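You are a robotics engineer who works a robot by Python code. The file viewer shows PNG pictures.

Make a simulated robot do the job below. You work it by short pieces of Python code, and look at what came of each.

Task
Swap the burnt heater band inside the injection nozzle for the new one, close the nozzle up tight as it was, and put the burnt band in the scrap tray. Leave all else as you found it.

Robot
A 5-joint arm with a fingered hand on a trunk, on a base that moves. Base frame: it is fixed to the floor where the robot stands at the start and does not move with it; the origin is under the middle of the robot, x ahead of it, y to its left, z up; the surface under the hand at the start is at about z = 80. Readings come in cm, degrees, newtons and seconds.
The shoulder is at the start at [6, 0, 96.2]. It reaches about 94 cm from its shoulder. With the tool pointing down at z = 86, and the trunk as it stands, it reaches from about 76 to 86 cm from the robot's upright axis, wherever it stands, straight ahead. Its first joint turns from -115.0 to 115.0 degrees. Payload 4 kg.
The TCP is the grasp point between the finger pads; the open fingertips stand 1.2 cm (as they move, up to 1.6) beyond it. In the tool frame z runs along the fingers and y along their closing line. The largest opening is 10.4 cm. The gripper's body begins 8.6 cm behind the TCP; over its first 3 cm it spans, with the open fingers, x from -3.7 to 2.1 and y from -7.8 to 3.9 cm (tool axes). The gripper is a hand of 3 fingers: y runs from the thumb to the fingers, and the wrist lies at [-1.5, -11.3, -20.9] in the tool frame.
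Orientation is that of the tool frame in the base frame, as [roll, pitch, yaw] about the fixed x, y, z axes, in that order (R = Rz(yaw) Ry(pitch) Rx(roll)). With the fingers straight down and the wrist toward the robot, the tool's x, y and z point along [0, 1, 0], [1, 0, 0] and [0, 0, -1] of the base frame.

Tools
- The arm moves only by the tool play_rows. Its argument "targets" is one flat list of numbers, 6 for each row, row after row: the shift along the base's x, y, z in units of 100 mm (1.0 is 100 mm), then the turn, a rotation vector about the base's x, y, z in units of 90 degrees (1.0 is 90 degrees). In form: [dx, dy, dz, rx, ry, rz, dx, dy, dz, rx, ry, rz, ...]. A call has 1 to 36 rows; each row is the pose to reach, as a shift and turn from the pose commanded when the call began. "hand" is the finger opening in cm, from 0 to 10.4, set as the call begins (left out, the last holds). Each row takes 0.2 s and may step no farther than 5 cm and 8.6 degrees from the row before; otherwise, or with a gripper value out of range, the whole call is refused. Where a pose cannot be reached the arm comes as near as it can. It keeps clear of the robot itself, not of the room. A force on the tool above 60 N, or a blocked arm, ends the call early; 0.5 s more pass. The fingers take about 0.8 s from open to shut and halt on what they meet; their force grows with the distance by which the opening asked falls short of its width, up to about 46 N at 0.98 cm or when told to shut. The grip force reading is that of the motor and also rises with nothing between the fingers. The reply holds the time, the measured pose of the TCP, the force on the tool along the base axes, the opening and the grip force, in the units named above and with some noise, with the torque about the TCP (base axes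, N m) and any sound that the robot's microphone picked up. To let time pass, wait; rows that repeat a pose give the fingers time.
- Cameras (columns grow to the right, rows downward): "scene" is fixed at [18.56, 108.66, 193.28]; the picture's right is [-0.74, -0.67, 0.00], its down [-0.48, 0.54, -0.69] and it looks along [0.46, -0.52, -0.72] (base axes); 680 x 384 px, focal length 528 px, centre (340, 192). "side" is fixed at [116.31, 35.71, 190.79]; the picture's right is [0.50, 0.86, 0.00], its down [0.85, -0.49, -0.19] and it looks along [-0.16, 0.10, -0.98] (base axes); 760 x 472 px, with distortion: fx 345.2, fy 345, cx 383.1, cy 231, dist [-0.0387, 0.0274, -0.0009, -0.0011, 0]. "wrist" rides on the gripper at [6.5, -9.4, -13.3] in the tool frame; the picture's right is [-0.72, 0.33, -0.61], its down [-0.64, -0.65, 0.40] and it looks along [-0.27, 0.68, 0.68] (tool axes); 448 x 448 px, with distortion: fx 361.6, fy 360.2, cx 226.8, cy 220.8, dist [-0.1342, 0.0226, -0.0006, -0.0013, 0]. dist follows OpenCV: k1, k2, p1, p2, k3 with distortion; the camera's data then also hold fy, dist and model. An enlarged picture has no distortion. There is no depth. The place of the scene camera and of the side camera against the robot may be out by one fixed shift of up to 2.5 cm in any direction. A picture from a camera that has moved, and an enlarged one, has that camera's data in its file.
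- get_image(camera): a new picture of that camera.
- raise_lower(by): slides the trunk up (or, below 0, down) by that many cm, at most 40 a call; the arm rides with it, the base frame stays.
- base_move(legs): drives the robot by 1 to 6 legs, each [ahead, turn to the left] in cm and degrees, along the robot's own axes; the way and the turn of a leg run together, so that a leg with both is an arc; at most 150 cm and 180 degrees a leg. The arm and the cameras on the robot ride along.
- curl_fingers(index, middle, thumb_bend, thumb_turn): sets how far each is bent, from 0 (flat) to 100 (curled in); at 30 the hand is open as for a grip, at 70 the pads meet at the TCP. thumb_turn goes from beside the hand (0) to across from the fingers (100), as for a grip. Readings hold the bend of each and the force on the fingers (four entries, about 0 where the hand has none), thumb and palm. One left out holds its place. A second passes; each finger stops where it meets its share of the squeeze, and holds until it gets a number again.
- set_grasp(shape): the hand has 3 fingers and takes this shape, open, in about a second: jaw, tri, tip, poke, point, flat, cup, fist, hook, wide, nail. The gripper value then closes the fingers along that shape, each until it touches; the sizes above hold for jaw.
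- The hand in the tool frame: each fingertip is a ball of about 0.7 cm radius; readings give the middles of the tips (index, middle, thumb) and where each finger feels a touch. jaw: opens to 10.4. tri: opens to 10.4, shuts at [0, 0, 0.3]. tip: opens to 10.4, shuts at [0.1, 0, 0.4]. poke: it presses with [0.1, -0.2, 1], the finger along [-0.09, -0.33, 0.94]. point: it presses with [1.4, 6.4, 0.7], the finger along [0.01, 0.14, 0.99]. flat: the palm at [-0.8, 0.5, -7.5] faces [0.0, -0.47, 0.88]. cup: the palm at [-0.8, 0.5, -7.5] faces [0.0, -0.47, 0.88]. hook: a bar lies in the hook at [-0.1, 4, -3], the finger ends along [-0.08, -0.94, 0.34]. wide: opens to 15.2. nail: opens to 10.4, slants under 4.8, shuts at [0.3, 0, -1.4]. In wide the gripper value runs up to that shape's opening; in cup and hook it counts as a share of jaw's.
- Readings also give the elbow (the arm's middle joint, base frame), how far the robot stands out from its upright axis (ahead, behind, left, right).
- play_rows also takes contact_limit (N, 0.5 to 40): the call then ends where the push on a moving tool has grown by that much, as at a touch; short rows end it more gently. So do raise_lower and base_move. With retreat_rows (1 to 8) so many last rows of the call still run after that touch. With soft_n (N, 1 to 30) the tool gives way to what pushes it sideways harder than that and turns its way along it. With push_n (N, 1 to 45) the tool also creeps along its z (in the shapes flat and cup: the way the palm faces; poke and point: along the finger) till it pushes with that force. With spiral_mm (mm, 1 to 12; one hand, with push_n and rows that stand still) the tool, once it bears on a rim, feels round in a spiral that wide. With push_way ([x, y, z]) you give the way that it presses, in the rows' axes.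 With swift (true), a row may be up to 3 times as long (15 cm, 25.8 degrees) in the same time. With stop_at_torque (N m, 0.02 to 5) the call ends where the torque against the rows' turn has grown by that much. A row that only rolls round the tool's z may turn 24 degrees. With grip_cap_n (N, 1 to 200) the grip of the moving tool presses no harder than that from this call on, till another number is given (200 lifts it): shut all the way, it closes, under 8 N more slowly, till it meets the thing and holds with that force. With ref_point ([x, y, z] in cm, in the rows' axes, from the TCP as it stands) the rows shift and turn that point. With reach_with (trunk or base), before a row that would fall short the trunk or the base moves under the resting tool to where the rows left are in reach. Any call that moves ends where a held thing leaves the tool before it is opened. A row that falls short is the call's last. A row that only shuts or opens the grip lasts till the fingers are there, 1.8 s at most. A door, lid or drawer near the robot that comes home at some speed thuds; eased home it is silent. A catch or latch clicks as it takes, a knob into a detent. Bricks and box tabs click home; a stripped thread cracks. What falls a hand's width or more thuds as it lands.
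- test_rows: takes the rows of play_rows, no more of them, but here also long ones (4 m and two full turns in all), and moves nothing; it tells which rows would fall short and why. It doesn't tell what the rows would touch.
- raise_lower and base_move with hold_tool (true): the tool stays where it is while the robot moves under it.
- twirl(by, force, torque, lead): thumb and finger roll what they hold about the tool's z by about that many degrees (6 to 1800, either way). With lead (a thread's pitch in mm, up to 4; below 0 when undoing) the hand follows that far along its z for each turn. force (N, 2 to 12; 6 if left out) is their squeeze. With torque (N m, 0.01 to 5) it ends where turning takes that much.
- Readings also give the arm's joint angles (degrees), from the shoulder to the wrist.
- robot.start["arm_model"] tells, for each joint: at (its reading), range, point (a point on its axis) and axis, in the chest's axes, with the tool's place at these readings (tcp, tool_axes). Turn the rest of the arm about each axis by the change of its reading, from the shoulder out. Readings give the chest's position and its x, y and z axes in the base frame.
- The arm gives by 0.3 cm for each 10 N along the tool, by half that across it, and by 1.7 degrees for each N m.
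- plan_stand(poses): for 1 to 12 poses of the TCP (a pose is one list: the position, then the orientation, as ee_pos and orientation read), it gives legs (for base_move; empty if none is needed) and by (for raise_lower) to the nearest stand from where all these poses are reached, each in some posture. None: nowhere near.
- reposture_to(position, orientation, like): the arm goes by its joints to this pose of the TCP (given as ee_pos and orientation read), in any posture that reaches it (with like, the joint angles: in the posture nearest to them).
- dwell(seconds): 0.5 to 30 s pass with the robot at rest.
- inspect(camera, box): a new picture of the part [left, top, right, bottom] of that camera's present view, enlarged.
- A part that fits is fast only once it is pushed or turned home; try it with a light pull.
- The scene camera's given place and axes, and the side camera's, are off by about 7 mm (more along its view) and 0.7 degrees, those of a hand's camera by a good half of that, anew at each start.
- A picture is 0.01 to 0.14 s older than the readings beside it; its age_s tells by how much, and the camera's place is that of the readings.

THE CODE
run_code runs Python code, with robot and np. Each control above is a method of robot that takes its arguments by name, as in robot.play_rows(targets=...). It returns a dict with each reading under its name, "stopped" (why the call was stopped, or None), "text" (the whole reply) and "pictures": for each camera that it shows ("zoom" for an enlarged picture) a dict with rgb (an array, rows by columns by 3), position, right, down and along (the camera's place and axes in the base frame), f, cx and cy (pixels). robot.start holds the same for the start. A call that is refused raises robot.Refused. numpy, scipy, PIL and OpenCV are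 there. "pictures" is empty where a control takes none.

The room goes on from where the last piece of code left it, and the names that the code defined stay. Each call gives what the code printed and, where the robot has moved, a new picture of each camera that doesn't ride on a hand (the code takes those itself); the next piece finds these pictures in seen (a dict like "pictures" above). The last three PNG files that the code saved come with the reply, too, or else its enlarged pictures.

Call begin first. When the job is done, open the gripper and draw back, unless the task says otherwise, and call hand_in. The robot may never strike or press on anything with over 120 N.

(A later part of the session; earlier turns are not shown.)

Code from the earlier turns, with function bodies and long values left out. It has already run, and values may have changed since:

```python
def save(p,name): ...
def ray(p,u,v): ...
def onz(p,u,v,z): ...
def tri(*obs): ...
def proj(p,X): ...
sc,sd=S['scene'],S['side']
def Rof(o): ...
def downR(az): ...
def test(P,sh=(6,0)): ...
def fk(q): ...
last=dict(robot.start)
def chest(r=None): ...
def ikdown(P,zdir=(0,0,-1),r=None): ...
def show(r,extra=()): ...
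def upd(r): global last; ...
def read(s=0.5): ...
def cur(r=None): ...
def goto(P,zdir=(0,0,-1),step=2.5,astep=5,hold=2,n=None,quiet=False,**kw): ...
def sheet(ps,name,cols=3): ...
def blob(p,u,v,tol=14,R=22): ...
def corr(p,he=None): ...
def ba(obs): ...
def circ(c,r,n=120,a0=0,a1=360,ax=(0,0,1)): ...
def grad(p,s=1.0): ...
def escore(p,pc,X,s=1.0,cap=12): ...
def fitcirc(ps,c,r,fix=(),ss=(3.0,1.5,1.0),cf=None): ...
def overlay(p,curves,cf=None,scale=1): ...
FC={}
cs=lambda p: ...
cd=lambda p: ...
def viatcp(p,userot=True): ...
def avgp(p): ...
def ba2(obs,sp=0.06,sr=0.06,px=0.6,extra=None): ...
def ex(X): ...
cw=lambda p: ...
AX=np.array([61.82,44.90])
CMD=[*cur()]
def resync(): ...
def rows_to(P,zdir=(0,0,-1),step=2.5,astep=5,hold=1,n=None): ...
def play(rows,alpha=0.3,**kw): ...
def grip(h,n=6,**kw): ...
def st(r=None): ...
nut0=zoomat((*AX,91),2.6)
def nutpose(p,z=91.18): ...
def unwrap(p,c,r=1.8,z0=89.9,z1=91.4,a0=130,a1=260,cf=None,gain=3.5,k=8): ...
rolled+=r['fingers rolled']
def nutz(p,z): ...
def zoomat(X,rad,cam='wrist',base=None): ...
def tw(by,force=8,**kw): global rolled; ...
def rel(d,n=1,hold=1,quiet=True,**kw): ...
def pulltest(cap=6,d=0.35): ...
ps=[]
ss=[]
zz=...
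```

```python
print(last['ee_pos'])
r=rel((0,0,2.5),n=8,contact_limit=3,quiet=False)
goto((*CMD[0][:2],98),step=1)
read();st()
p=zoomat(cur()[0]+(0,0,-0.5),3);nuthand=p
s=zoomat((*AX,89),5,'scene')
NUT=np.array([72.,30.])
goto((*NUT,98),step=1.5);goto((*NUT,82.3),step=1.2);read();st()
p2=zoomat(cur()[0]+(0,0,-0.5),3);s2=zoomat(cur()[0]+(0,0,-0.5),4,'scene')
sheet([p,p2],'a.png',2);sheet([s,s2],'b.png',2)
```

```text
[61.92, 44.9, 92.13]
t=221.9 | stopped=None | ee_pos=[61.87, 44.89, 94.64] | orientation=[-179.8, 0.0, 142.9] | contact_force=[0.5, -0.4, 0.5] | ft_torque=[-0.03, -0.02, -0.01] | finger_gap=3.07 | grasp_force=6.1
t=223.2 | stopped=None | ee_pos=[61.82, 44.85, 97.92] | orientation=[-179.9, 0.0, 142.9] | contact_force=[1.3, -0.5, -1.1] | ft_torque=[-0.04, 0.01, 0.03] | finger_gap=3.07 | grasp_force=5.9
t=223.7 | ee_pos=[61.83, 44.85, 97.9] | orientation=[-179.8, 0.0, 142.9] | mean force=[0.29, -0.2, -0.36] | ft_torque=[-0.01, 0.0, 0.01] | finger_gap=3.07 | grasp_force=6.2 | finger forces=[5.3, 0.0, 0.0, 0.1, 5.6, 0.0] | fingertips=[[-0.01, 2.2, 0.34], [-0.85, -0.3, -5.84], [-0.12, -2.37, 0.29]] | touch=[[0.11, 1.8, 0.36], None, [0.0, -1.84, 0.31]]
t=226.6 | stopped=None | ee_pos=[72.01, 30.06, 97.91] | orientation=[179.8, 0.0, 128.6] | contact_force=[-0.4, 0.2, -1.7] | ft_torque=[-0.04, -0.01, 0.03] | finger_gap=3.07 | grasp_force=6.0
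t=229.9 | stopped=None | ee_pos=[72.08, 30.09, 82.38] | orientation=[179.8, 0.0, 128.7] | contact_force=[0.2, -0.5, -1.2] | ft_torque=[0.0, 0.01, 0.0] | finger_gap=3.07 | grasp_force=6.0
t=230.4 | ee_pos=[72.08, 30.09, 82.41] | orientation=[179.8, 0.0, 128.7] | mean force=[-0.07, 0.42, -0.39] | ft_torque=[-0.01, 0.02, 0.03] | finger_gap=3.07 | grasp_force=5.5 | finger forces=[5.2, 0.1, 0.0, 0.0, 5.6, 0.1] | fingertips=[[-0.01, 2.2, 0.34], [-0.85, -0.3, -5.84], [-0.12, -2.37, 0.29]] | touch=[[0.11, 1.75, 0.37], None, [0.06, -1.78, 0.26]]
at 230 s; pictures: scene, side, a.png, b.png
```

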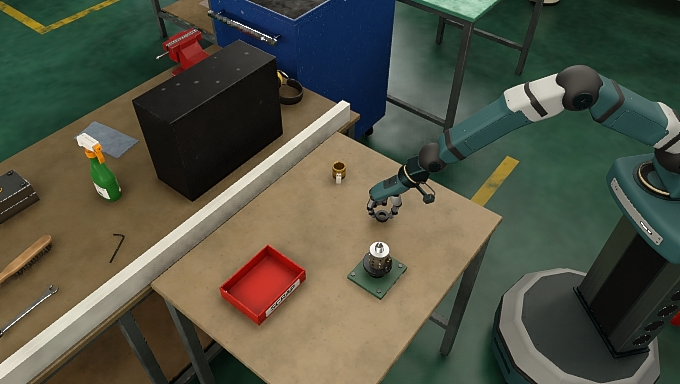

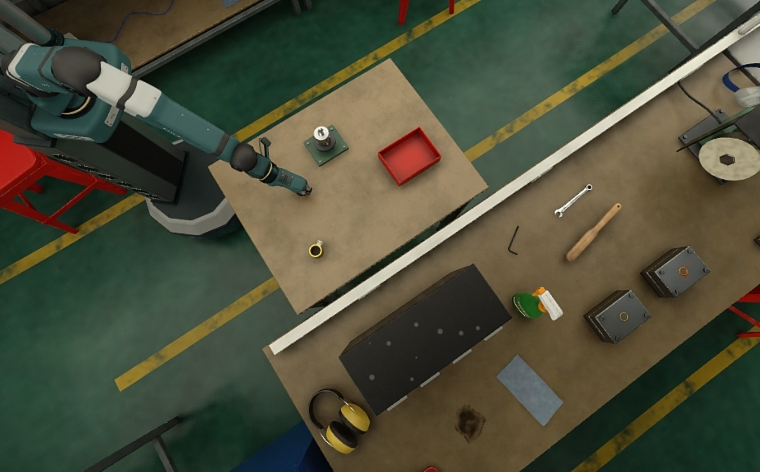

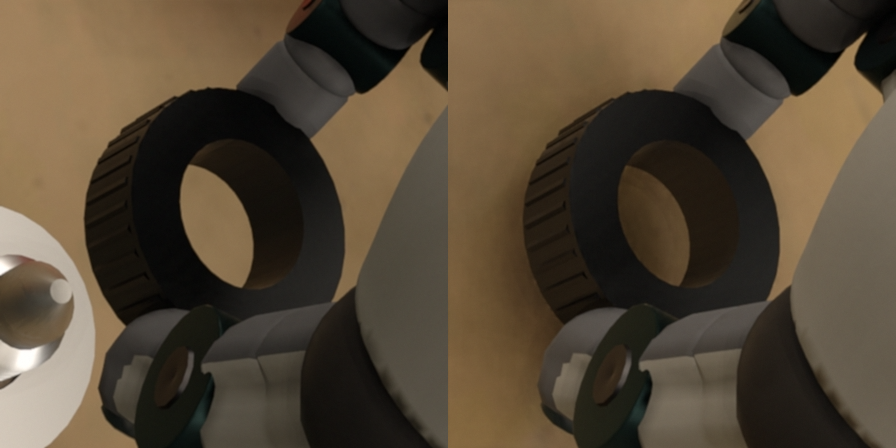

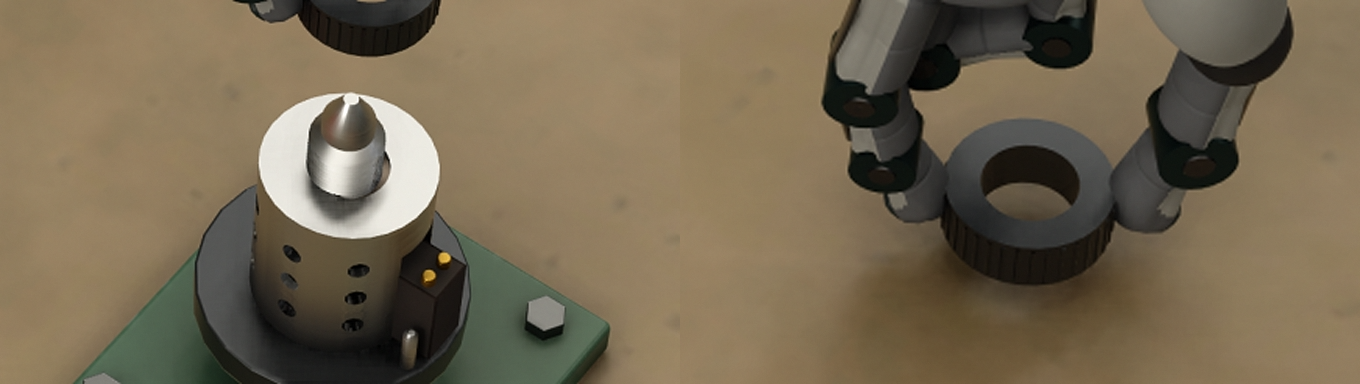

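```python
r=goto((*NUT,80.9),step=0.1,hold=0,contact_limit=2.5);read();st()
grip(5.4,n=6);st()
goto((*NUT,85),step=1);nutrest=zoomat((*NUT,80.6),3.5)
goto((*NUT,99),step=2.5)
r=upd(robot.set_grasp(shape='jaw'));resync()
sh0=[]
for P in [(58,39,99),(61.8,44.9,99)]:
    goto(P);read();sh0.append(zoomat((*AX,88),5.5))
print(fitcirc(sh0,(61.75,44.8,90.0),2.35,fix=(2,),cf=cw),fitcirc(sh0,(61.75,44.8,90.0),1.1,fix=(2,),cf=cw))
sheet([nutrest]+sh0,'a.png',3)
```

```text
t=233.9 | stopped=stopped in row 15: the force on the tool changed by as much as was asked; the commanded pose now lies on the row's line, as far along as the tool got | ee_pos=[72.03, 30.09, 81.25] | orientation=[179.8, 0.0, 128.7] | contact_force=[-0.6, -0.2, 0.0] | ft_torque=[0.04, -0.01, 0.02] | finger_gap=3.05 | grasp_force=5.8
t=234.4 | ee_pos=[72.03, 30.09, 81.25] | orientation=[179.8, 0.0, 128.7] | mean force=[-0.24, -0.16, 0.58] | ft_torque=[0.04, 0.02, 0.01] | finger_gap=3.05 | grasp_force=5.7 | finger forces=[6.3, 0.0, 0.1, 0.0, 5.9, 0.0] | fingertips=[[-0.01, 2.2, 0.34], [-0.85, -0.3, -5.84], [-0.12, -2.37, 0.29]] | touch=[[0.07, 1.86, 0.49], None, [0.0, -1.91, 0.38]]
t=236.6 | ee_pos=[72.03, 30.09, 81.24] | orientation=[179.8, 0.0, 128.7] | mean force=[-0.09, -0.04, 0.14] | ft_torque=[-0.01, 0.01, -0.05] | finger_gap=5.5 | grasp_force=0.0 | finger forces=[0.0, 0.1, 0.0, 0.1, 0.0, 0.0] | fingertips=[[0.04, 3.5, 0.4], [-0.92, -0.4, -4.78], [0.07, -3.57, 0.32]]
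t=237.9 | stopped=None | ee_pos=[71.94, 29.83, 84.88] | orientation=[-179.6, 0.1, 128.8] | contact_force=[-0.2, -0.2, 0.2] | ft_torque=[0.04, 0.0, 0.01] | finger_gap=5.5 | grasp_force=0.1
t=239.6 | stopped=None | ee_pos=[72.05, 29.94, 98.94] | orientation=[-179.6, 0.0, 128.8] | contact_force=[-0.1, -0.1, 0.0] | ft_torque=[0.01, -0.01, -0.01] | finger_gap=5.5 | grasp_force=0.1
t=242.9 | stopped=None | ee_pos=[57.88, 39.09, 99.09] | orientation=[179.5, 0.1, 142.7] | contact_force=[0.2, -0.1, -0.4] | ft_torque=[0.0, -0.01, 0.01] | finger_gap=9.8 | grasp_force=0.1
t=244.7 | stopped=None | ee_pos=[61.76, 44.97, 98.98] | orientation=[-179.9, 0.0, 142.9] | contact_force=[0.0, 0.1, -0.3] | ft_torque=[0.0, 0.01, 0.0] | finger_gap=9.8 | grasp_force=0.0
(array([61.673, 44.824, 90.   ,  2.35 ]), np.float64(2.264)) (array([61.757, 44.827, 90.   ,  1.053]), np.float64(1.67))
at 245 s; pictures: scene, side, a.png
```

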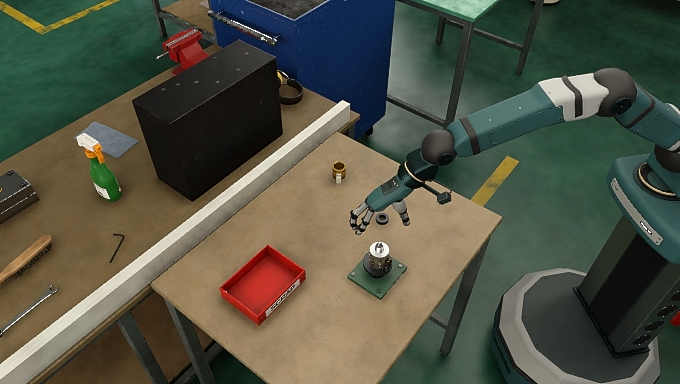

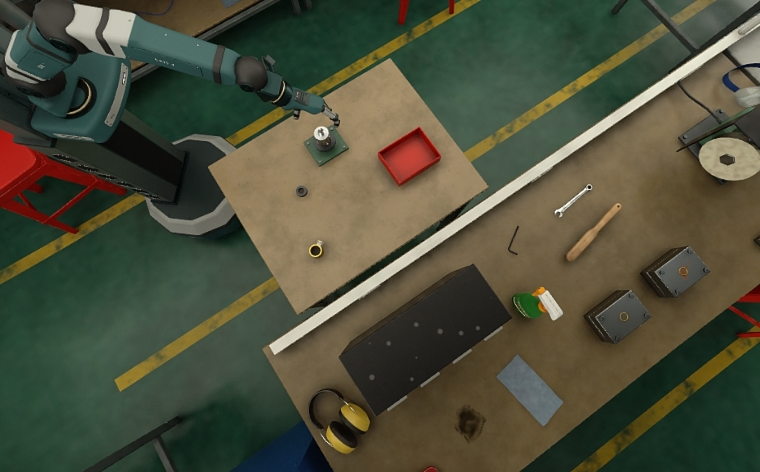

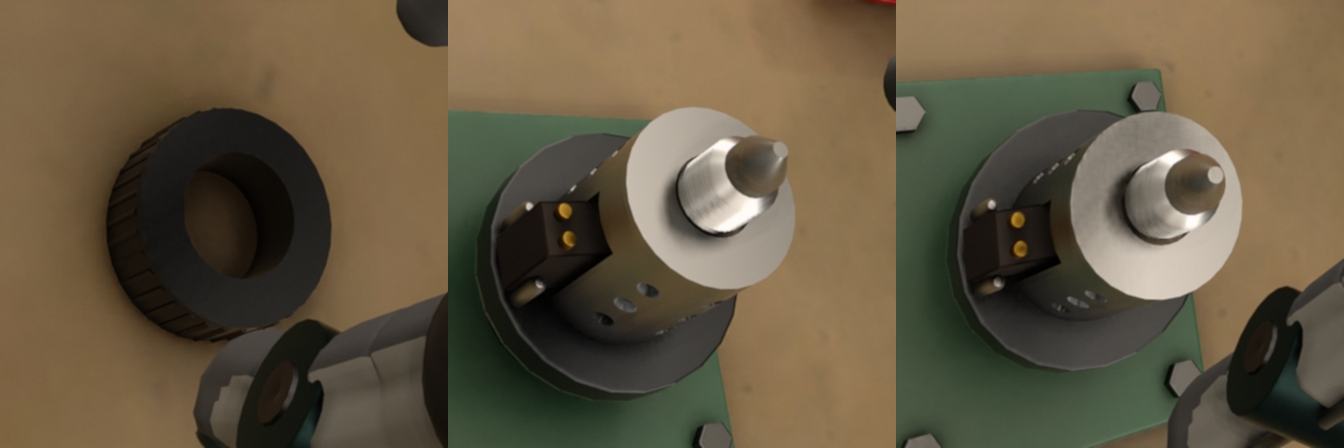

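```python
def tcp_for(c,z,off=(-0.15,0.0)):
    # TCP such that a vertical axis at c lies at tool (x,y)=off
    q,R,e=ikdown((c[0],c[1],z));M=R.as_matrix()
    p=np.array([c[0],c[1],z])-M[:,0]*off[0]-M[:,1]*off[1];p[2]=z;return p
G=tcp_for((61.76,44.87),88.9)
goto((*G[:2],93),hand=6.8,step=1.5)
r=goto(G,step=0.5,contact_limit=4)
grip(0,n=10,grip_cap_n=8);read(1);st()
z=zoomat((*AX,88.5),4.5);shgrip=z;s1=zoomat((*AX,88.5),5,'scene');sheet([z,s1],'a.png',2)
```

```text
t=246.9 | stopped=None | ee_pos=[61.68, 44.95, 93.05] | orientation=[180.0, -0.1, 142.9] | contact_force=[0.4, 0.0, -0.1] | ft_torque=[-0.01, 0.02, -0.03] | finger_gap=7.02 | grasp_force=0.1
t=249.2 | stopped=None | ee_pos=[61.57, 45.06, 88.98] | orientation=[179.9, -0.1, 143.2] | contact_force=[-0.4, -0.5, -0.3] | ft_torque=[0.0, -0.01, -0.01] | finger_gap=7.01 | grasp_force=0.0
t=254.0 | ee_pos=[61.53, 44.91, 88.91] | orientation=[180.0, 0.0, 143.1] | mean force=[0.82, 2.25, 0.02] | ft_torque=[-0.02, -0.04, -0.02] | finger_gap=3.88 | grasp_force=8.4 | finger forces=[6.7, 2.8, 0.0, 0.0, 6.8, 0.1] | fingertips=[[0.61, 2.6, 0.47], [-1.07, 2.6, 0.38], [0.0, -2.86, 0.26]] | touch=[[0.51, 2.11, 0.45], [-0.93, 2.09, 0.34], [-0.12, -2.31, 0.26]]
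at 254 s; pictures: scene, side, a.png
```

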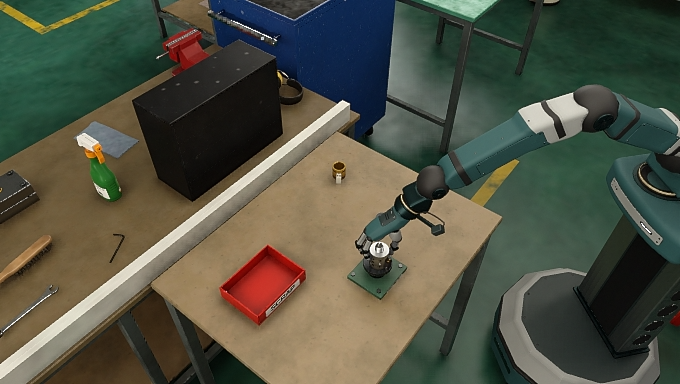

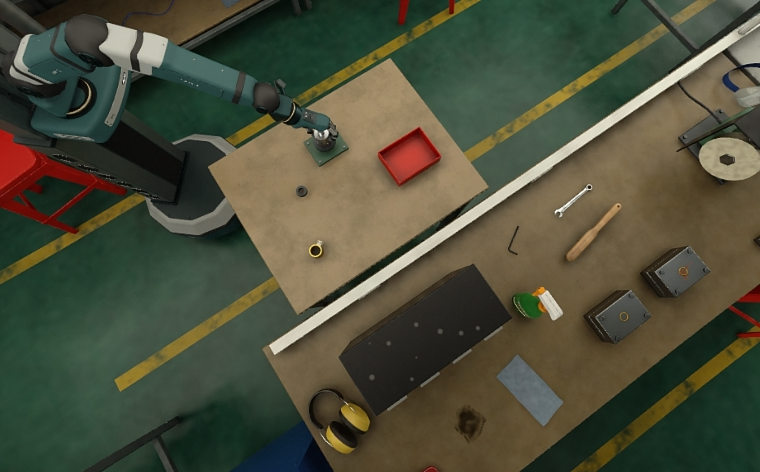

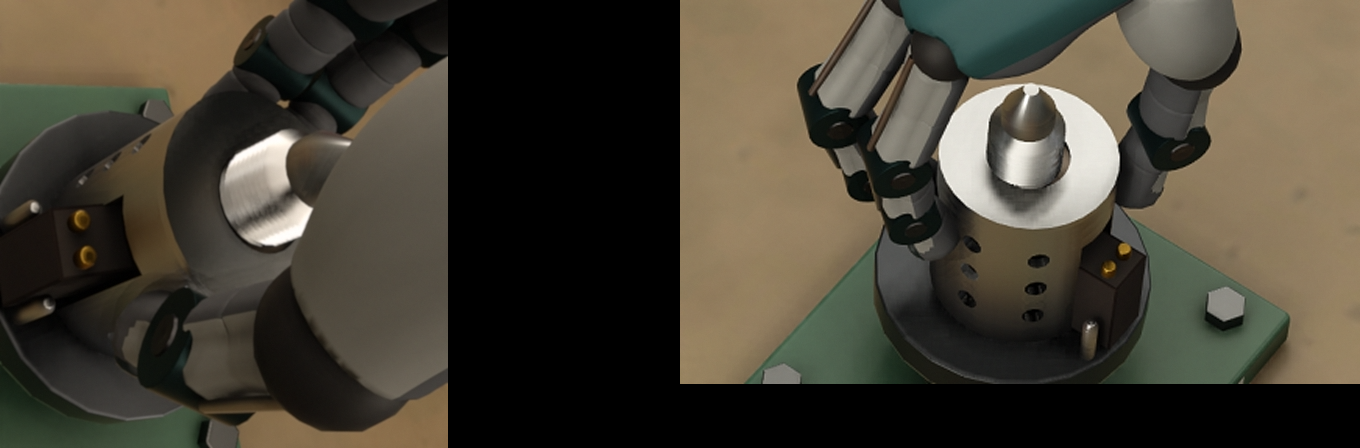

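```python
rel((0.07,0.14,0),n=1,hold=3,alpha=0);st()
SHP=CMD[0].copy();print(SHP)
r=rel((0,0,2.0),n=10,hold=2,contact_limit=4,alpha=0);st()
s1=zoomat((*AX,88.5),5,'scene')
if not r['stopped']:
    r=rel((0,0,7.5),n=20,hold=2,contact_limit=4,alpha=0);st()
z=zoomat(cur()[0]+(0,0,-1.5),4.5);shhand=z;s2=zoomat((*AX,91),8,'scene');sheet([s1,s2,z],'a.png',2)
```

```text
t=254.9 | ee_pos=[61.51, 44.94, 88.85] | orientation=[180.0, 0.0, 143.1] | mean force=[-0.77, 0.39, 0.2] | ft_torque=[-0.01, 0.05, -0.03] | finger_gap=3.8 | grasp_force=8.5 | finger forces=[5.6, 2.1, 0.1, 0.0, 7.5, 0.0] | fingertips=[[0.62, 2.46, 0.35], [-1.07, 2.6, 0.38], [0.18, -2.93, 0.28]] | touch=[[0.36, 2.09, 0.45], [-0.89, 1.93, 0.42], [0.03, -2.33, 0.31]]
[61.68914372 45.13019117 88.924     ]
t=257.5 | ee_pos=[61.7, 45.17, 90.94] | orientation=[180.0, 0.0, 143.2] | mean force=[0.33, 0.04, -1.44] | ft_torque=[0.0, 0.01, 0.0] | finger_gap=3.76 | grasp_force=8.1 | finger forces=[5.3, 2.3, 0.0, 0.0, 7.6, 0.1] | fingertips=[[0.62, 2.46, 0.35], [-1.07, 2.6, 0.38], [0.06, -2.9, 0.31]] | touch=[[0.63, 2.05, 0.43], [-0.91, 2.0, 0.44], [-0.05, -2.34, 0.27]]
t=262.1 | ee_pos=[61.62, 45.11, 98.49] | orientation=[180.0, 0.0, 143.2] | mean force=[-0.02, 0.05, -1.16] | ft_torque=[-0.01, -0.01, 0.0] | finger_gap=3.76 | grasp_force=8.1 | finger forces=[5.2, 2.2, 0.0, 0.0, 7.4, 0.0] | fingertips=[[0.62, 2.46, 0.35], [-1.07, 2.6, 0.38], [0.06, -2.9, 0.31]] | touch=[[0.53, 2.08, 0.37], [-0.89, 2.06, 0.35], [-0.13, -2.41, 0.37]]
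at 262 s; pictures: scene, side, a.png
```

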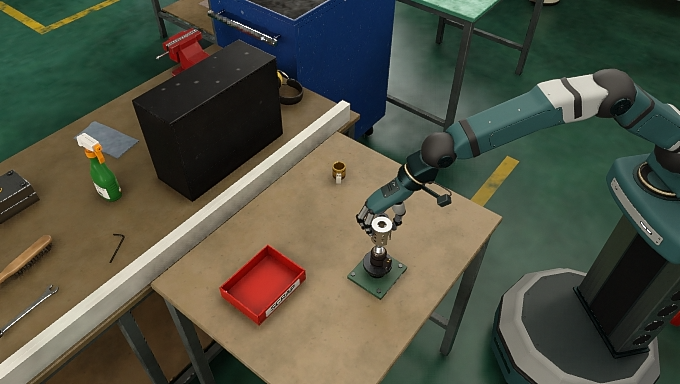

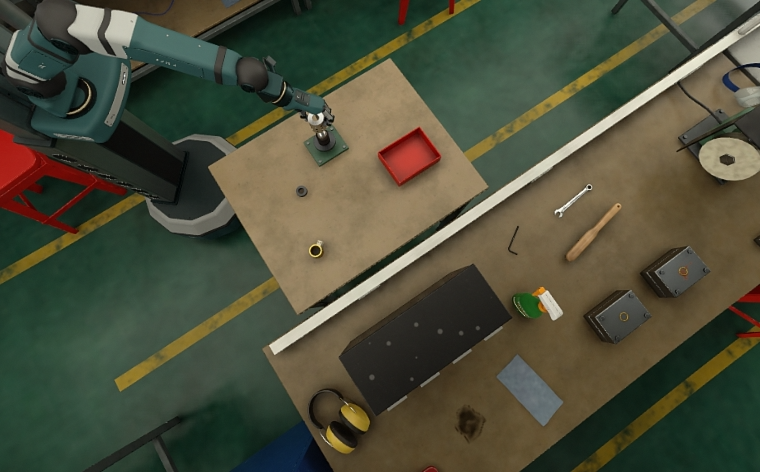

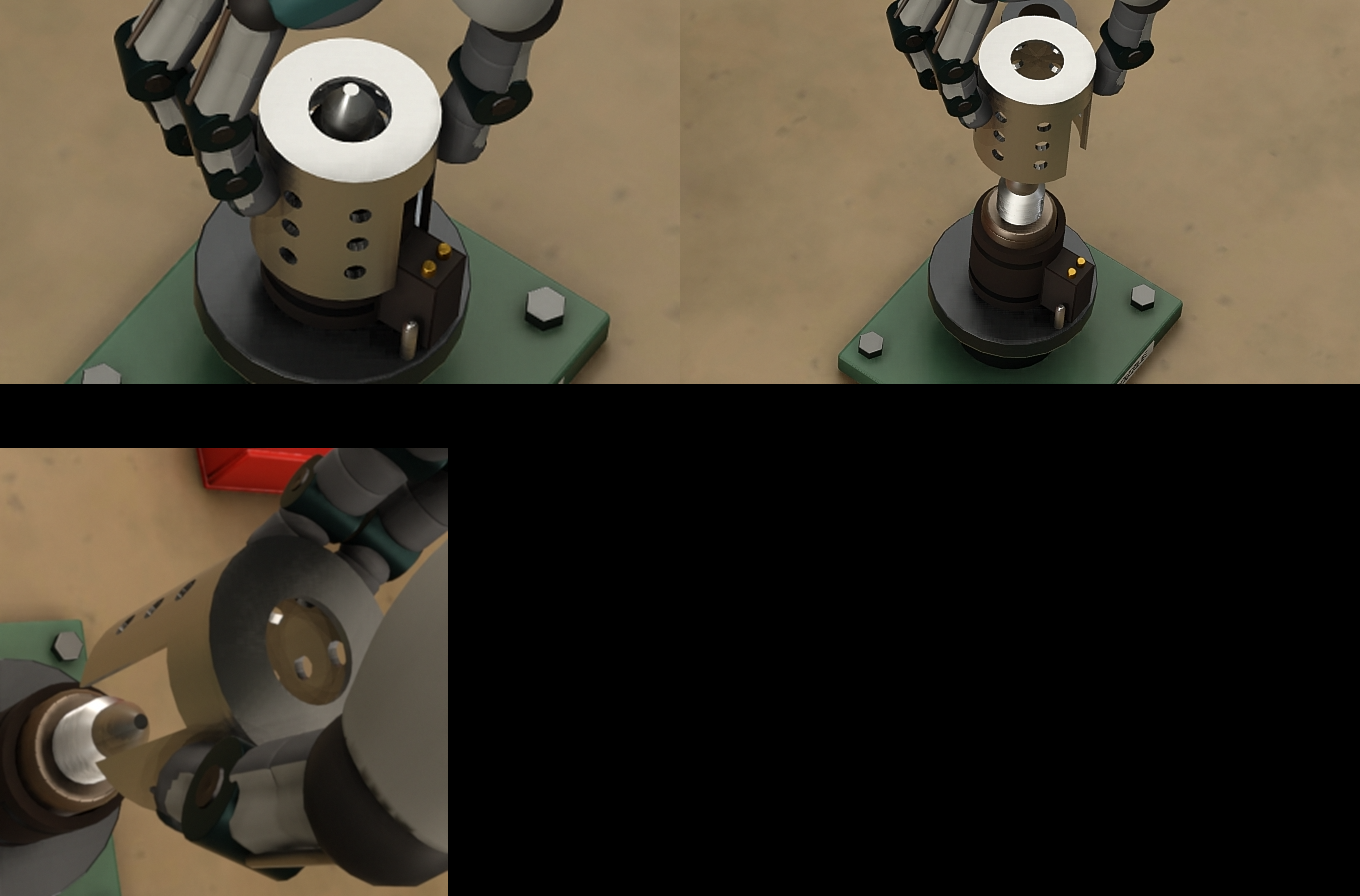

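```python
rel((0,0,1.5),n=2)
SH=np.array([60.,25.])
goto((*SH,100),step=1.5);goto((*SH,85.2),step=1.2);read();st()
r=goto((*SH,83.6),step=0.1,hold=0,contact_limit=3);read();st()
shpark=zoomat(cur()[0]+(0,0,-1.5),4.5);SHPARK=cur()
```

```text
t=266.3 | stopped=None | ee_pos=[60.0, 24.9, 100.13] | orientation=[179.6, 0.1, 132.4] | contact_force=[0.6, -0.6, -1.0] | ft_torque=[0.0, 0.0, 0.01] | finger_gap=3.73 | grasp_force=8.1
t=269.4 | stopped=None | ee_pos=[60.05, 24.89, 85.19] | orientation=[179.8, 0.1, 132.5] | contact_force=[-0.4, 0.1, -1.0] | ft_torque=[-0.01, 0.01, -0.01] | finger_gap=3.87 | grasp_force=8.5
t=269.9 | ee_pos=[60.05, 24.88, 85.2] | orientation=[179.8, 0.1, 132.5] | mean force=[-0.18, 0.22, -1.58] | ft_torque=[0.05, 0.01, 0.0] | finger_gap=3.87 | grasp_force=8.1 | finger forces=[5.3, 2.4, 0.0, 0.1, 7.4, 0.1] | fingertips=[[0.43, 2.46, 0.45], [-1.07, 2.6, 0.38], [-0.08, -2.89, 0.25]] | touch=[[0.5, 2.12, 0.46], [-0.88, 1.97, 0.34], [0.0, -2.44, 0.23]]
t=273.7 | stopped=stopped in row 16: the force on the tool changed by as much as was asked; the commanded pose now lies on the row's line, as far along as the tool got | ee_pos=[59.93, 24.98, 83.89] | orientation=[179.8, 0.1, 132.5] | contact_force=[-0.7, 0.1, -0.7] | ft_torque=[-0.04, 0.0, -0.01] | finger_gap=3.95 | grasp_force=7.9
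t=274.2 | ee_pos=[59.93, 24.98, 83.89] | orientation=[179.8, 0.1, 132.5] | mean force=[-0.17, 0.31, 1.07] | ft_torque=[0.0, -0.03, -0.04] | finger_gap=3.95 | grasp_force=8.0 | finger forces=[5.3, 2.8, 0.0, 0.0, 7.8, 0.0] | fingertips=[[0.43, 2.46, 0.45], [-1.02, 2.51, 0.45], [-0.08, -2.89, 0.25]] | touch=[[0.47, 2.0, 0.44], [-0.87, 2.05, 0.38], [-0.09, -2.51, 0.29]]
at 274 s; pictures: scene, side, 254_zoom.png
```

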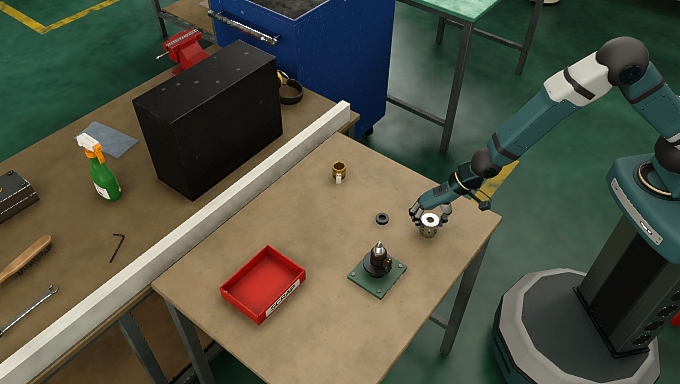

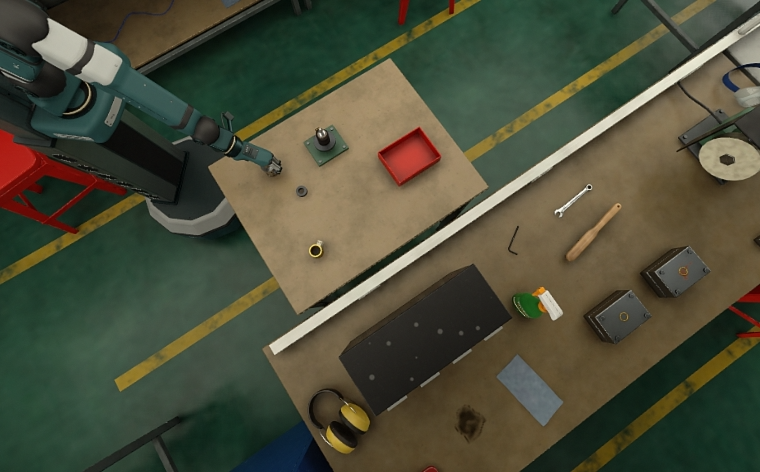

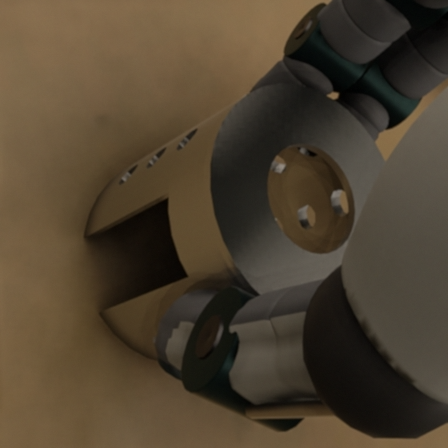

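```python
grip(7.0,n=6);st()
goto((*SH,90),step=1);shrest=zoomat((*SH,83),4.5)
goto((*SH,99),step=2.5)
ob=[]
for P in [(56,38,97),(60,38,97),(61.8,44.9,98)]:
    goto(P,hand=8);read();ob.append(zoomat((*AX,88),5.2))
for nm,z,r_ in [('band',88.8,1.8),('bandin',88.8,1.5),('core',89.4,1.4)]:
    print(nm,[fitcirc(ob,(*AX,z+dz),r_,cf=cw) for dz in (-0.3,0.3)])
sheet([shrest]+ob,'a.png',2);save(zoomat((*AX,88),4,'scene'),'b.png')
```

```text
t=276.4 | ee_pos=[59.92, 24.99, 83.88] | orientation=[179.8, 0.1, 132.5] | mean force=[-0.27, 0.03, -0.06] | ft_torque=[-0.02, 0.0, 0.01] | finger_gap=7.0 | grasp_force=0.0 | finger forces=[0.0, 0.0, 0.0, 0.0, 0.0, 0.0] | fingertips=[[0.59, 4.21, 0.38], [-1.08, 4.2, 0.43], [0.0, -4.38, 0.3]]
t=278.3 | stopped=None | ee_pos=[59.9, 25.08, 90.04] | orientation=[-179.8, 0.1, 132.5] | contact_force=[-0.2, 1.7, 0.2] | ft_torque=[-0.03, 0.01, -0.02] | finger_gap=7.0 | grasp_force=0.0
t=279.7 | stopped=None | ee_pos=[60.14, 24.88, 99.13] | orientation=[-179.7, 0.2, 132.4] | contact_force=[0.0, -0.9, -0.1] | ft_torque=[0.05, 0.0, 0.03] | finger_gap=7.01 | grasp_force=0.0
t=281.4 | stopped=None | ee_pos=[56.04, 37.96, 96.92] | orientation=[-179.9, 0.1, 143.5] | contact_force=[0.3, -0.3, -0.8] | ft_torque=[-0.01, -0.02, 0.01] | finger_gap=8.06 | grasp_force=0.0
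t=282.8 | stopped=None | ee_pos=[59.89, 38.02, 96.77] | orientation=[-179.9, 0.0, 140.6] | contact_force=[-0.6, -1.2, -0.4] | ft_torque=[-0.02, -0.02, -0.01] | finger_gap=8.06 | grasp_force=0.1
t=284.3 | stopped=None | ee_pos=[61.77, 44.82, 97.88] | orientation=[-179.9, 0.1, 142.9] | contact_force=[0.6, 1.0, 0.1] | ft_torque=[0.02, 0.0, -0.02] | finger_gap=8.06 | grasp_force=0.0
band [(array([62.056, 45.793, 88.841,  1.019]), np.float64(1.248)), (array([61.804, 45.089, 89.02 ,  1.703]), np.float64(1.018))]
bandin [(array([61.814, 44.862, 89.88 ,  1.01 ]), np.float64(1.867)), (array([61.912, 44.917, 89.17 ,  1.634]), np.float64(1.213))]
core [(array([61.858, 44.59 , 89.787,  1.27 ]), np.float64(1.433)), (array([61.902, 45.196, 89.46 ,  1.238]), np.float64(1.498))]
at 285 s; pictures: scene, side, a.png, b.png
```

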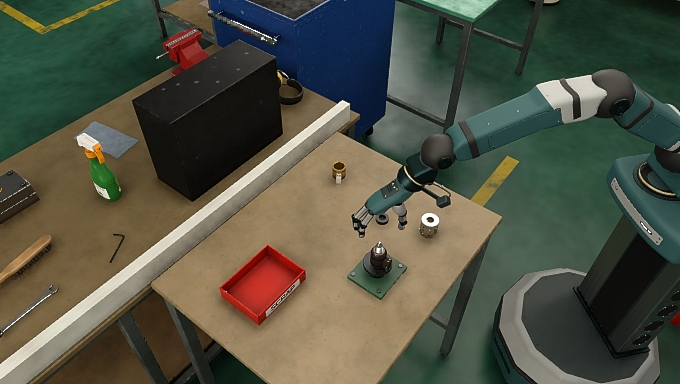

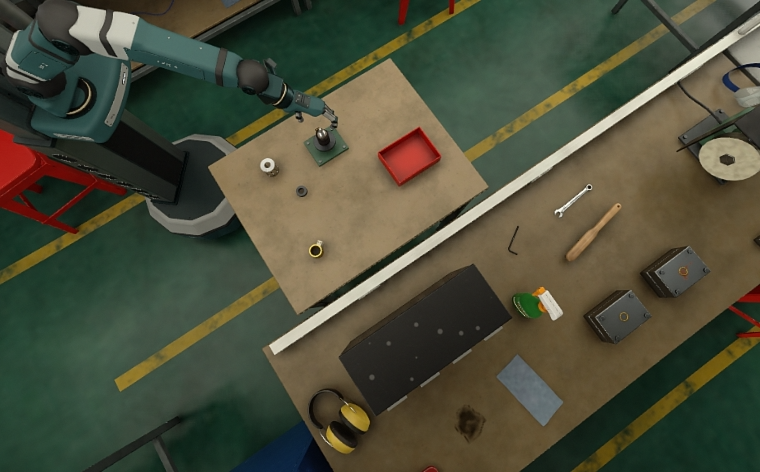

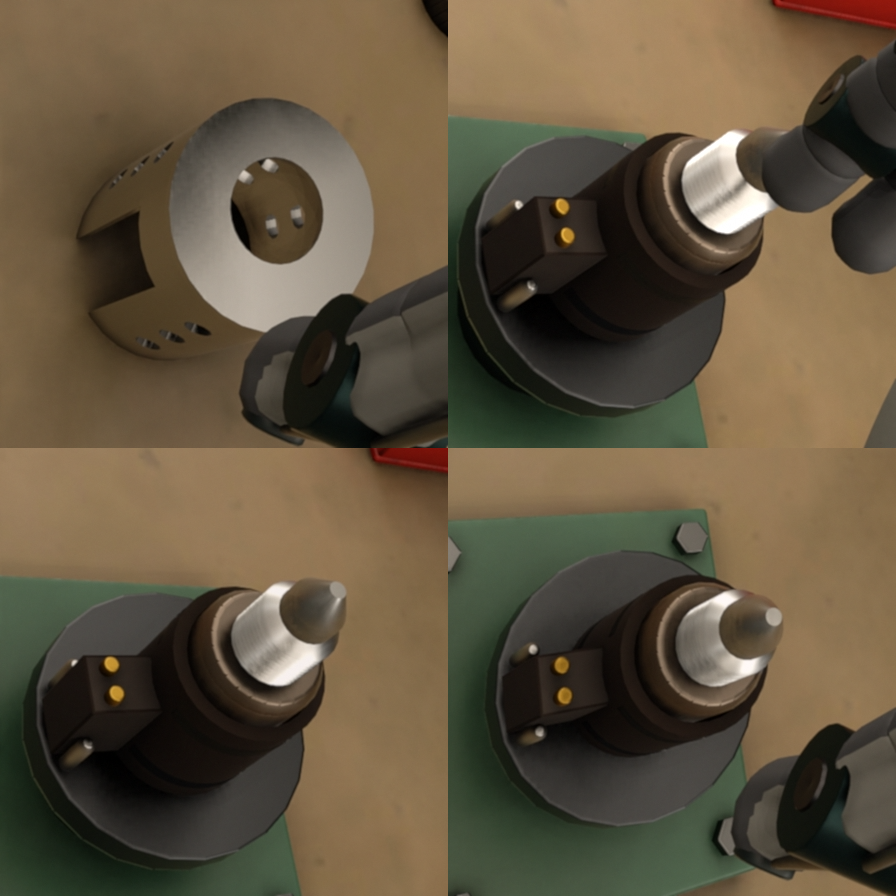

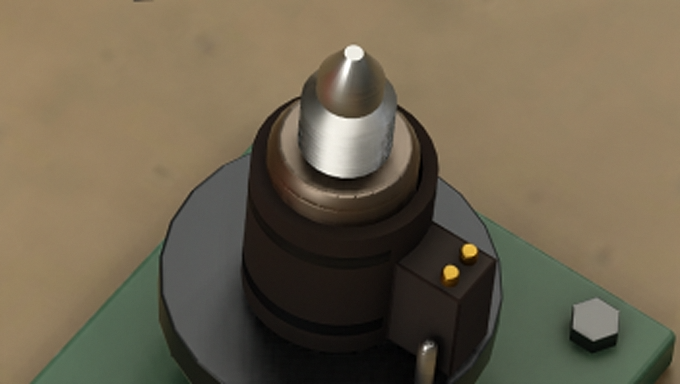

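```python
G=tcp_for((61.80,44.88),88.2,off=(-0.17,-0.1))
goto((*G[:2],93),hand=5.6,step=1.5)
r=goto(G,step=0.4,contact_limit=4)
z0_=zoomat((*AX,88),4.5)
grip(0,n=10,grip_cap_n=8);read(1);st()
z=zoomat((*AX,88),4.5);obgrip=z;s1=zoomat((*AX,88.5),5,'scene');sheet([z0_,z,s1],'a.png',2)
```

```text
t=286.2 | stopped=None | ee_pos=[61.81, 45.15, 92.96] | orientation=[180.0, 0.0, 142.9] | contact_force=[0.3, 0.5, 0.1] | ft_torque=[0.03, 0.0, 0.01] | finger_gap=5.65 | grasp_force=0.0
t=289.2 | stopped=None | ee_pos=[61.75, 45.13, 88.17] | orientation=[-180.0, -0.1, 143.0] | contact_force=[0.4, 0.0, -0.8] | ft_torque=[0.0, 0.02, 0.0] | finger_gap=5.64 | grasp_force=0.0
t=293.2 | ee_pos=[61.75, 45.13, 88.14] | orientation=[-180.0, -0.1, 143.0] | mean force=[0.18, 0.02, 0.09] | ft_torque=[-0.04, 0.02, 0.0] | finger_gap=3.21 | grasp_force=7.7 | finger forces=[4.6, 3.3, 0.0, 0.0, 8.0, 0.0] | fingertips=[[0.59, 2.12, 0.4], [-1.07, 2.16, 0.4], [-0.02, -2.62, 0.29]] | touch=[[0.39, 1.68, 0.38], [-0.85, 1.74, 0.33], [0.06, -1.93, 0.31]]
at 293 s; pictures: scene, side, a.png
```

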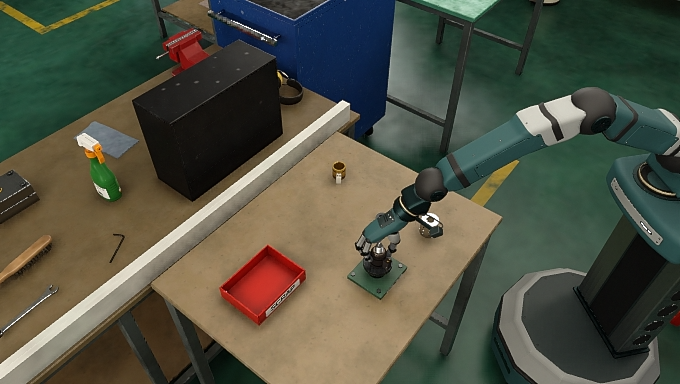

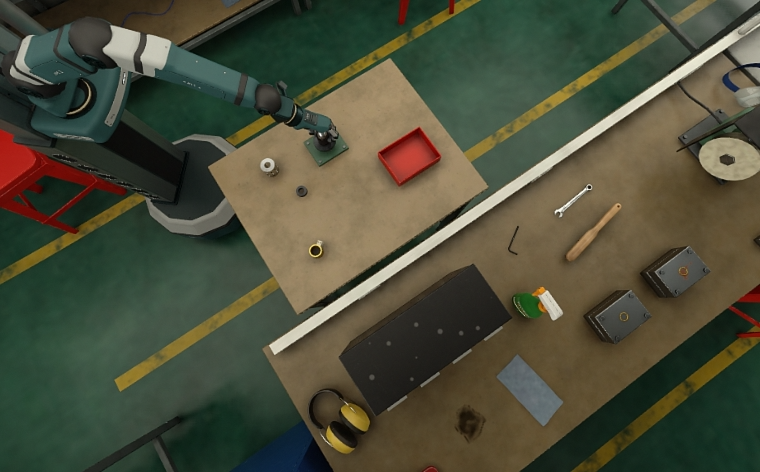

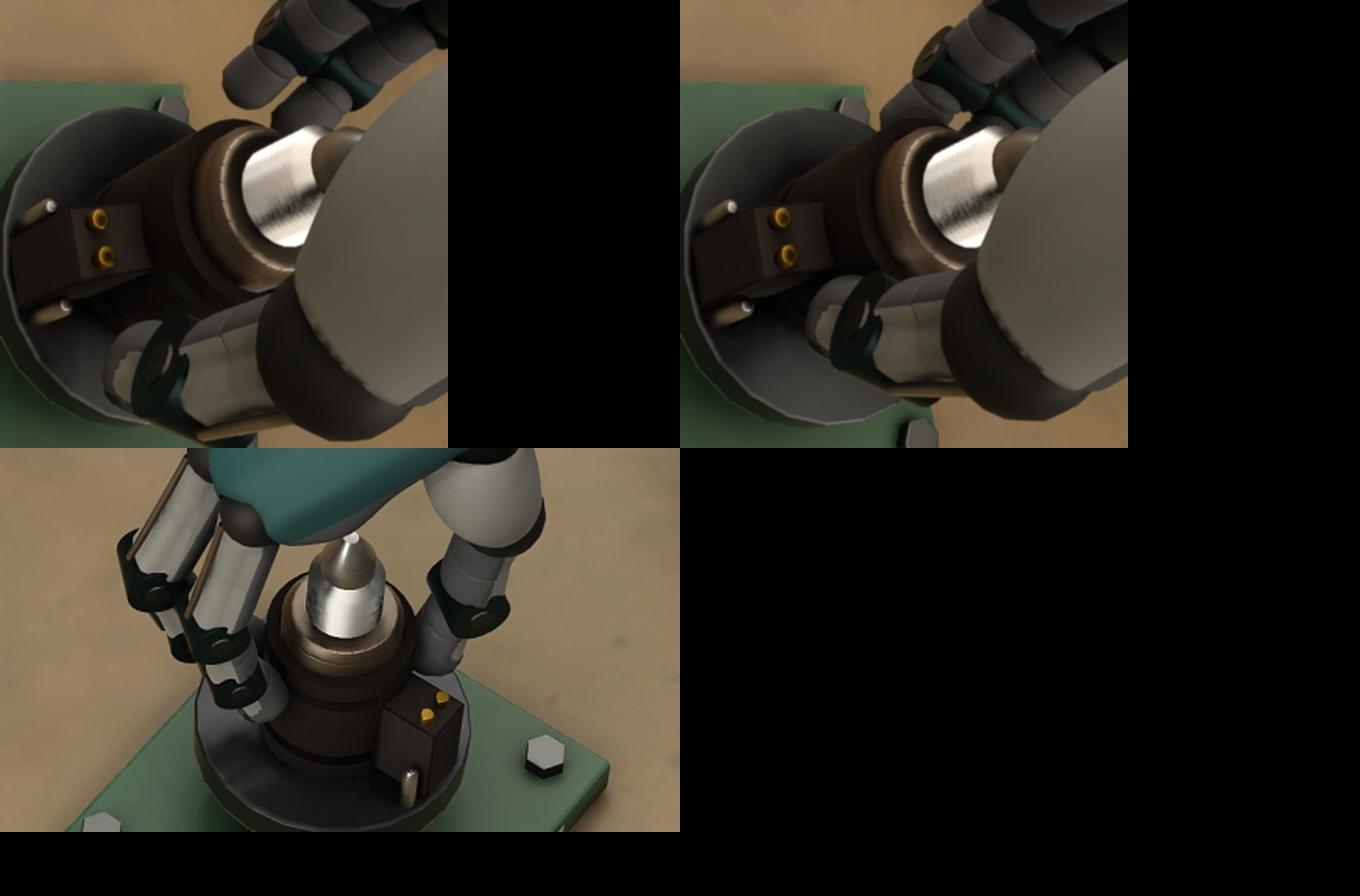

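```python
OBP=(CMD[0].copy(),cur());print(OBP[0])
r=rel((0,0,2.0),n=10,hold=2,contact_limit=4,alpha=0);st()
s1=zoomat((*AX,88.5),5,'scene');ob2=zoomat(cur()[0]+(0,0,-1),4.5)
if not r['stopped']:
    r=rel((0,0,7.5),n=20,hold=2,contact_limit=4,alpha=0);st()
z=zoomat(cur()[0]+(0,0,-1),4.5);obhand=z;s2=zoomat((*AX,91),8,'scene');sheet([s1,s2,ob2,z],'a.png',2)
```

```text
[61.73213208 45.08253816 88.191     ]
t=295.8 | ee_pos=[61.75, 45.11, 90.18] | orientation=[179.9, -0.1, 142.9] | mean force=[-0.18, 0.43, -1.27] | ft_torque=[0.01, -0.01, -0.01] | finger_gap=3.24 | grasp_force=8.0 | finger forces=[4.7, 3.0, 0.1, 0.1, 7.8, 0.0] | fingertips=[[0.65, 2.09, 0.41], [-1.07, 2.16, 0.4], [0.19, -2.6, 0.28]] | touch=[[0.37, 1.67, 0.39], [-0.92, 1.72, 0.34], [0.0, -2.08, 0.31]]
t=300.4 | ee_pos=[61.6, 45.27, 97.75] | orientation=[179.9, -0.1, 143.1] | mean force=[0.12, -0.25, -1.05] | ft_torque=[-0.03, -0.01, 0.0] | finger_gap=3.1 | grasp_force=7.7 | finger forces=[5.3, 3.4, 0.0, 0.0, 8.0, 0.1] | fingertips=[[0.61, 2.05, 0.39], [-1.07, 2.16, 0.4], [0.19, -2.6, 0.28]] | touch=[[0.43, 1.68, 0.38], [-0.91, 1.66, 0.33], [0.03, -1.99, 0.21]]
at 300 s; pictures: scene, side, a.png
```

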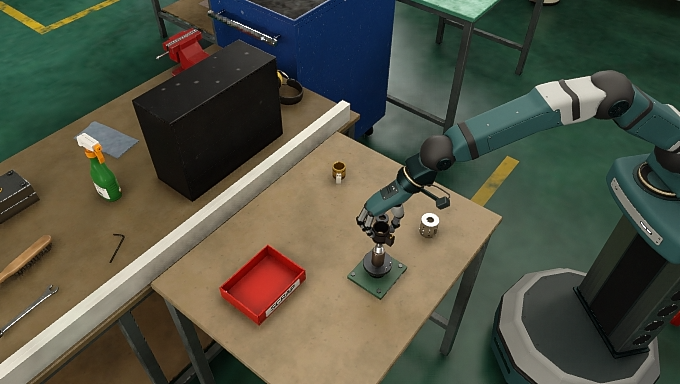

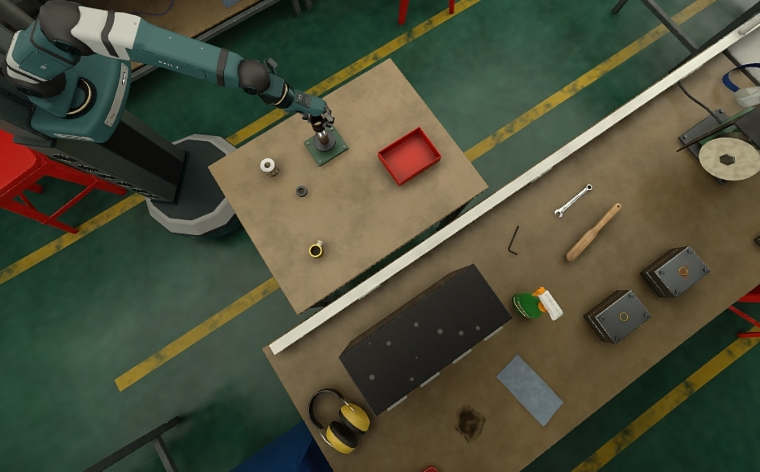

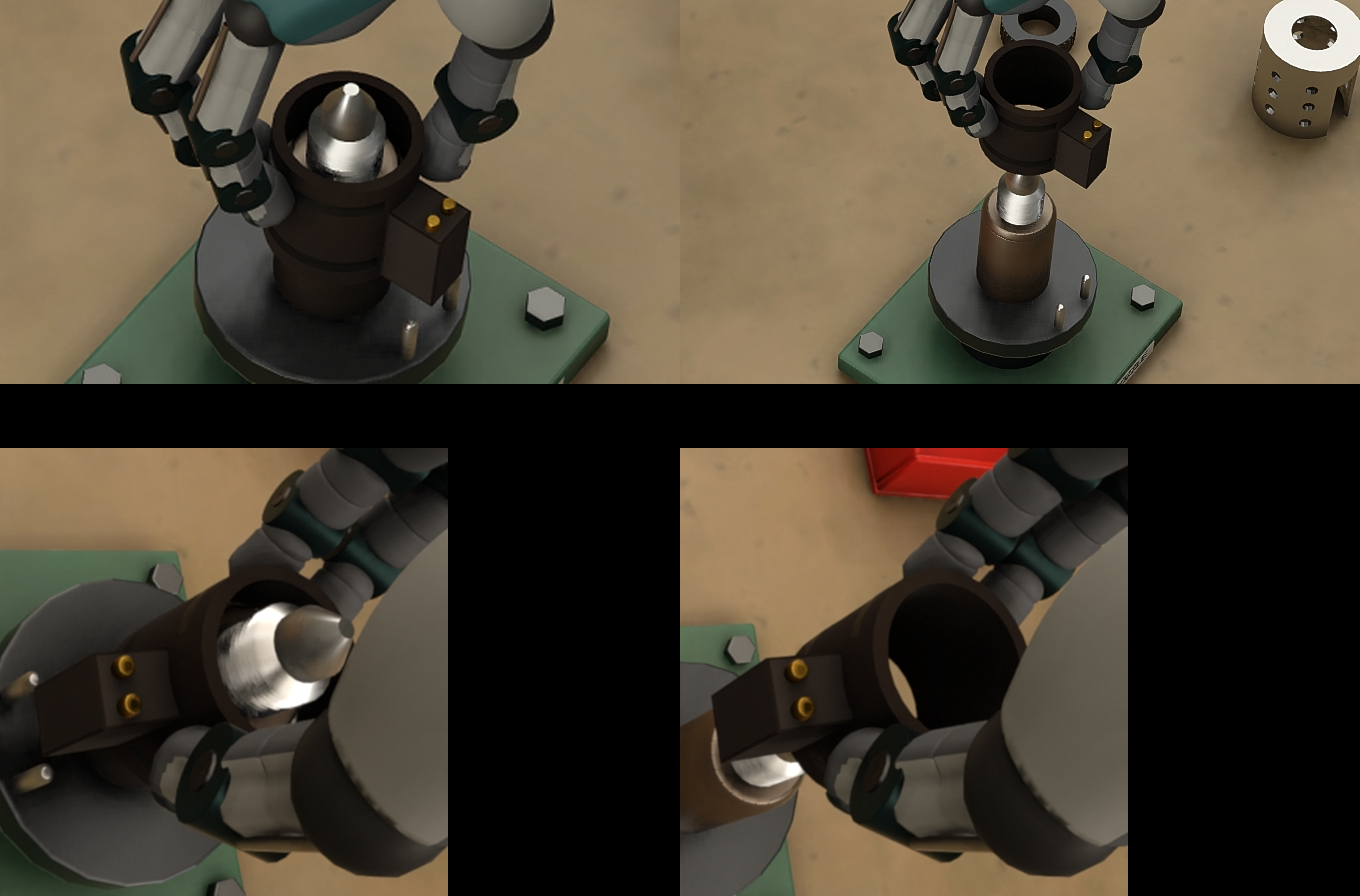

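```python
print('leg',onz(cs(sc),443,354,0).round(1))
goto((*CMD[0][:2],104),step=1.5)
goto((54,35,106),step=1.5)
STA=(np.array(last['chest position']),np.degrees(np.arctan2(*np.array(last['chest axes'])[0][1::-1])));print(STA)
def basepose():
    c=np.array(last['chest position']);a=np.array(last['chest axes'])[0];return c[0],c[1],np.degrees(np.arctan2(a[1],a[0]))
def wrap(a): return (a+180)%360-180
def bm(legs,**kw):
    r=upd(robot.base_move(legs=[[float(a),float(b)] for a,b in legs],**kw));resync();print(np.round(basepose(),2),r['stopped'],r['ee_pos'],r['finger_gap']);return r
x,y,h=basepose();T=(10.0,23.0)
bm([[0,wrap(np.degrees(np.arctan2(T[1]-y,T[0]-x))-h)]])
x,y,h=basepose();d=(np.array(T)-(x,y))@[np.cos(np.radians(h)),np.sin(np.radians(h))]
print('ends at',x+d*np.cos(np.radians(h)),y+d*np.sin(np.radians(h)))
r=bm([[d,0]])
if not r['stopped']:
    x,y,h=basepose();bm([[0,-h]])
st()
```

```text
leg [49.8 11.5  0. ]
t=301.9 | stopped=None | ee_pos=[61.72, 45.08, 104.09] | orientation=[179.9, -0.1, 143.0] | contact_force=[-0.5, -0.1, -1.1] | ft_torque=[0.01, 0.0, -0.01] | finger_gap=3.1 | grasp_force=8.1
t=304.2 | stopped=None | ee_pos=[54.07, 35.05, 105.94] | orientation=[179.8, -0.2, 143.0] | contact_force=[-0.2, 0.4, -0.8] | ft_torque=[-0.01, 0.0, -0.01] | finger_gap=3.14 | grasp_force=8.3
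(array([ 15.24, -19.39, 109.26]), np.float64(53.27334150452429))
[ 15.21 -19.42  96.89] None [5.83, 46.77, 105.97] 3.31
ends at 10.08149274181626 23.009850049373433
[ 9.94 23.17 96.85] None [0.69, 89.27, 105.96] 3.31
[ 9.95 23.21 -0.26] None [76.81, 24.19, 105.97] 3.13
t=314.6 | ee_pos=[76.81, 24.19, 105.97] | orientation=[180.0, 0.2, 89.8] | ft_torque=[-0.02, -0.01, -0.04] | finger_gap=3.13 | grasp_force=8.5 | finger forces=[4.5, 2.8, 0.0, 0.0, 6.9, 0.0] | fingertips=[[0.64, 1.99, 0.29], [-1.1, 2.18, 0.45], [0.0, -2.62, 0.3]] | touch=[[0.4, 1.69, 0.26], [-1.06, 1.82, 0.39], [-0.12, -2.09, 0.37]]
at 315 s; pictures: scene, side
```

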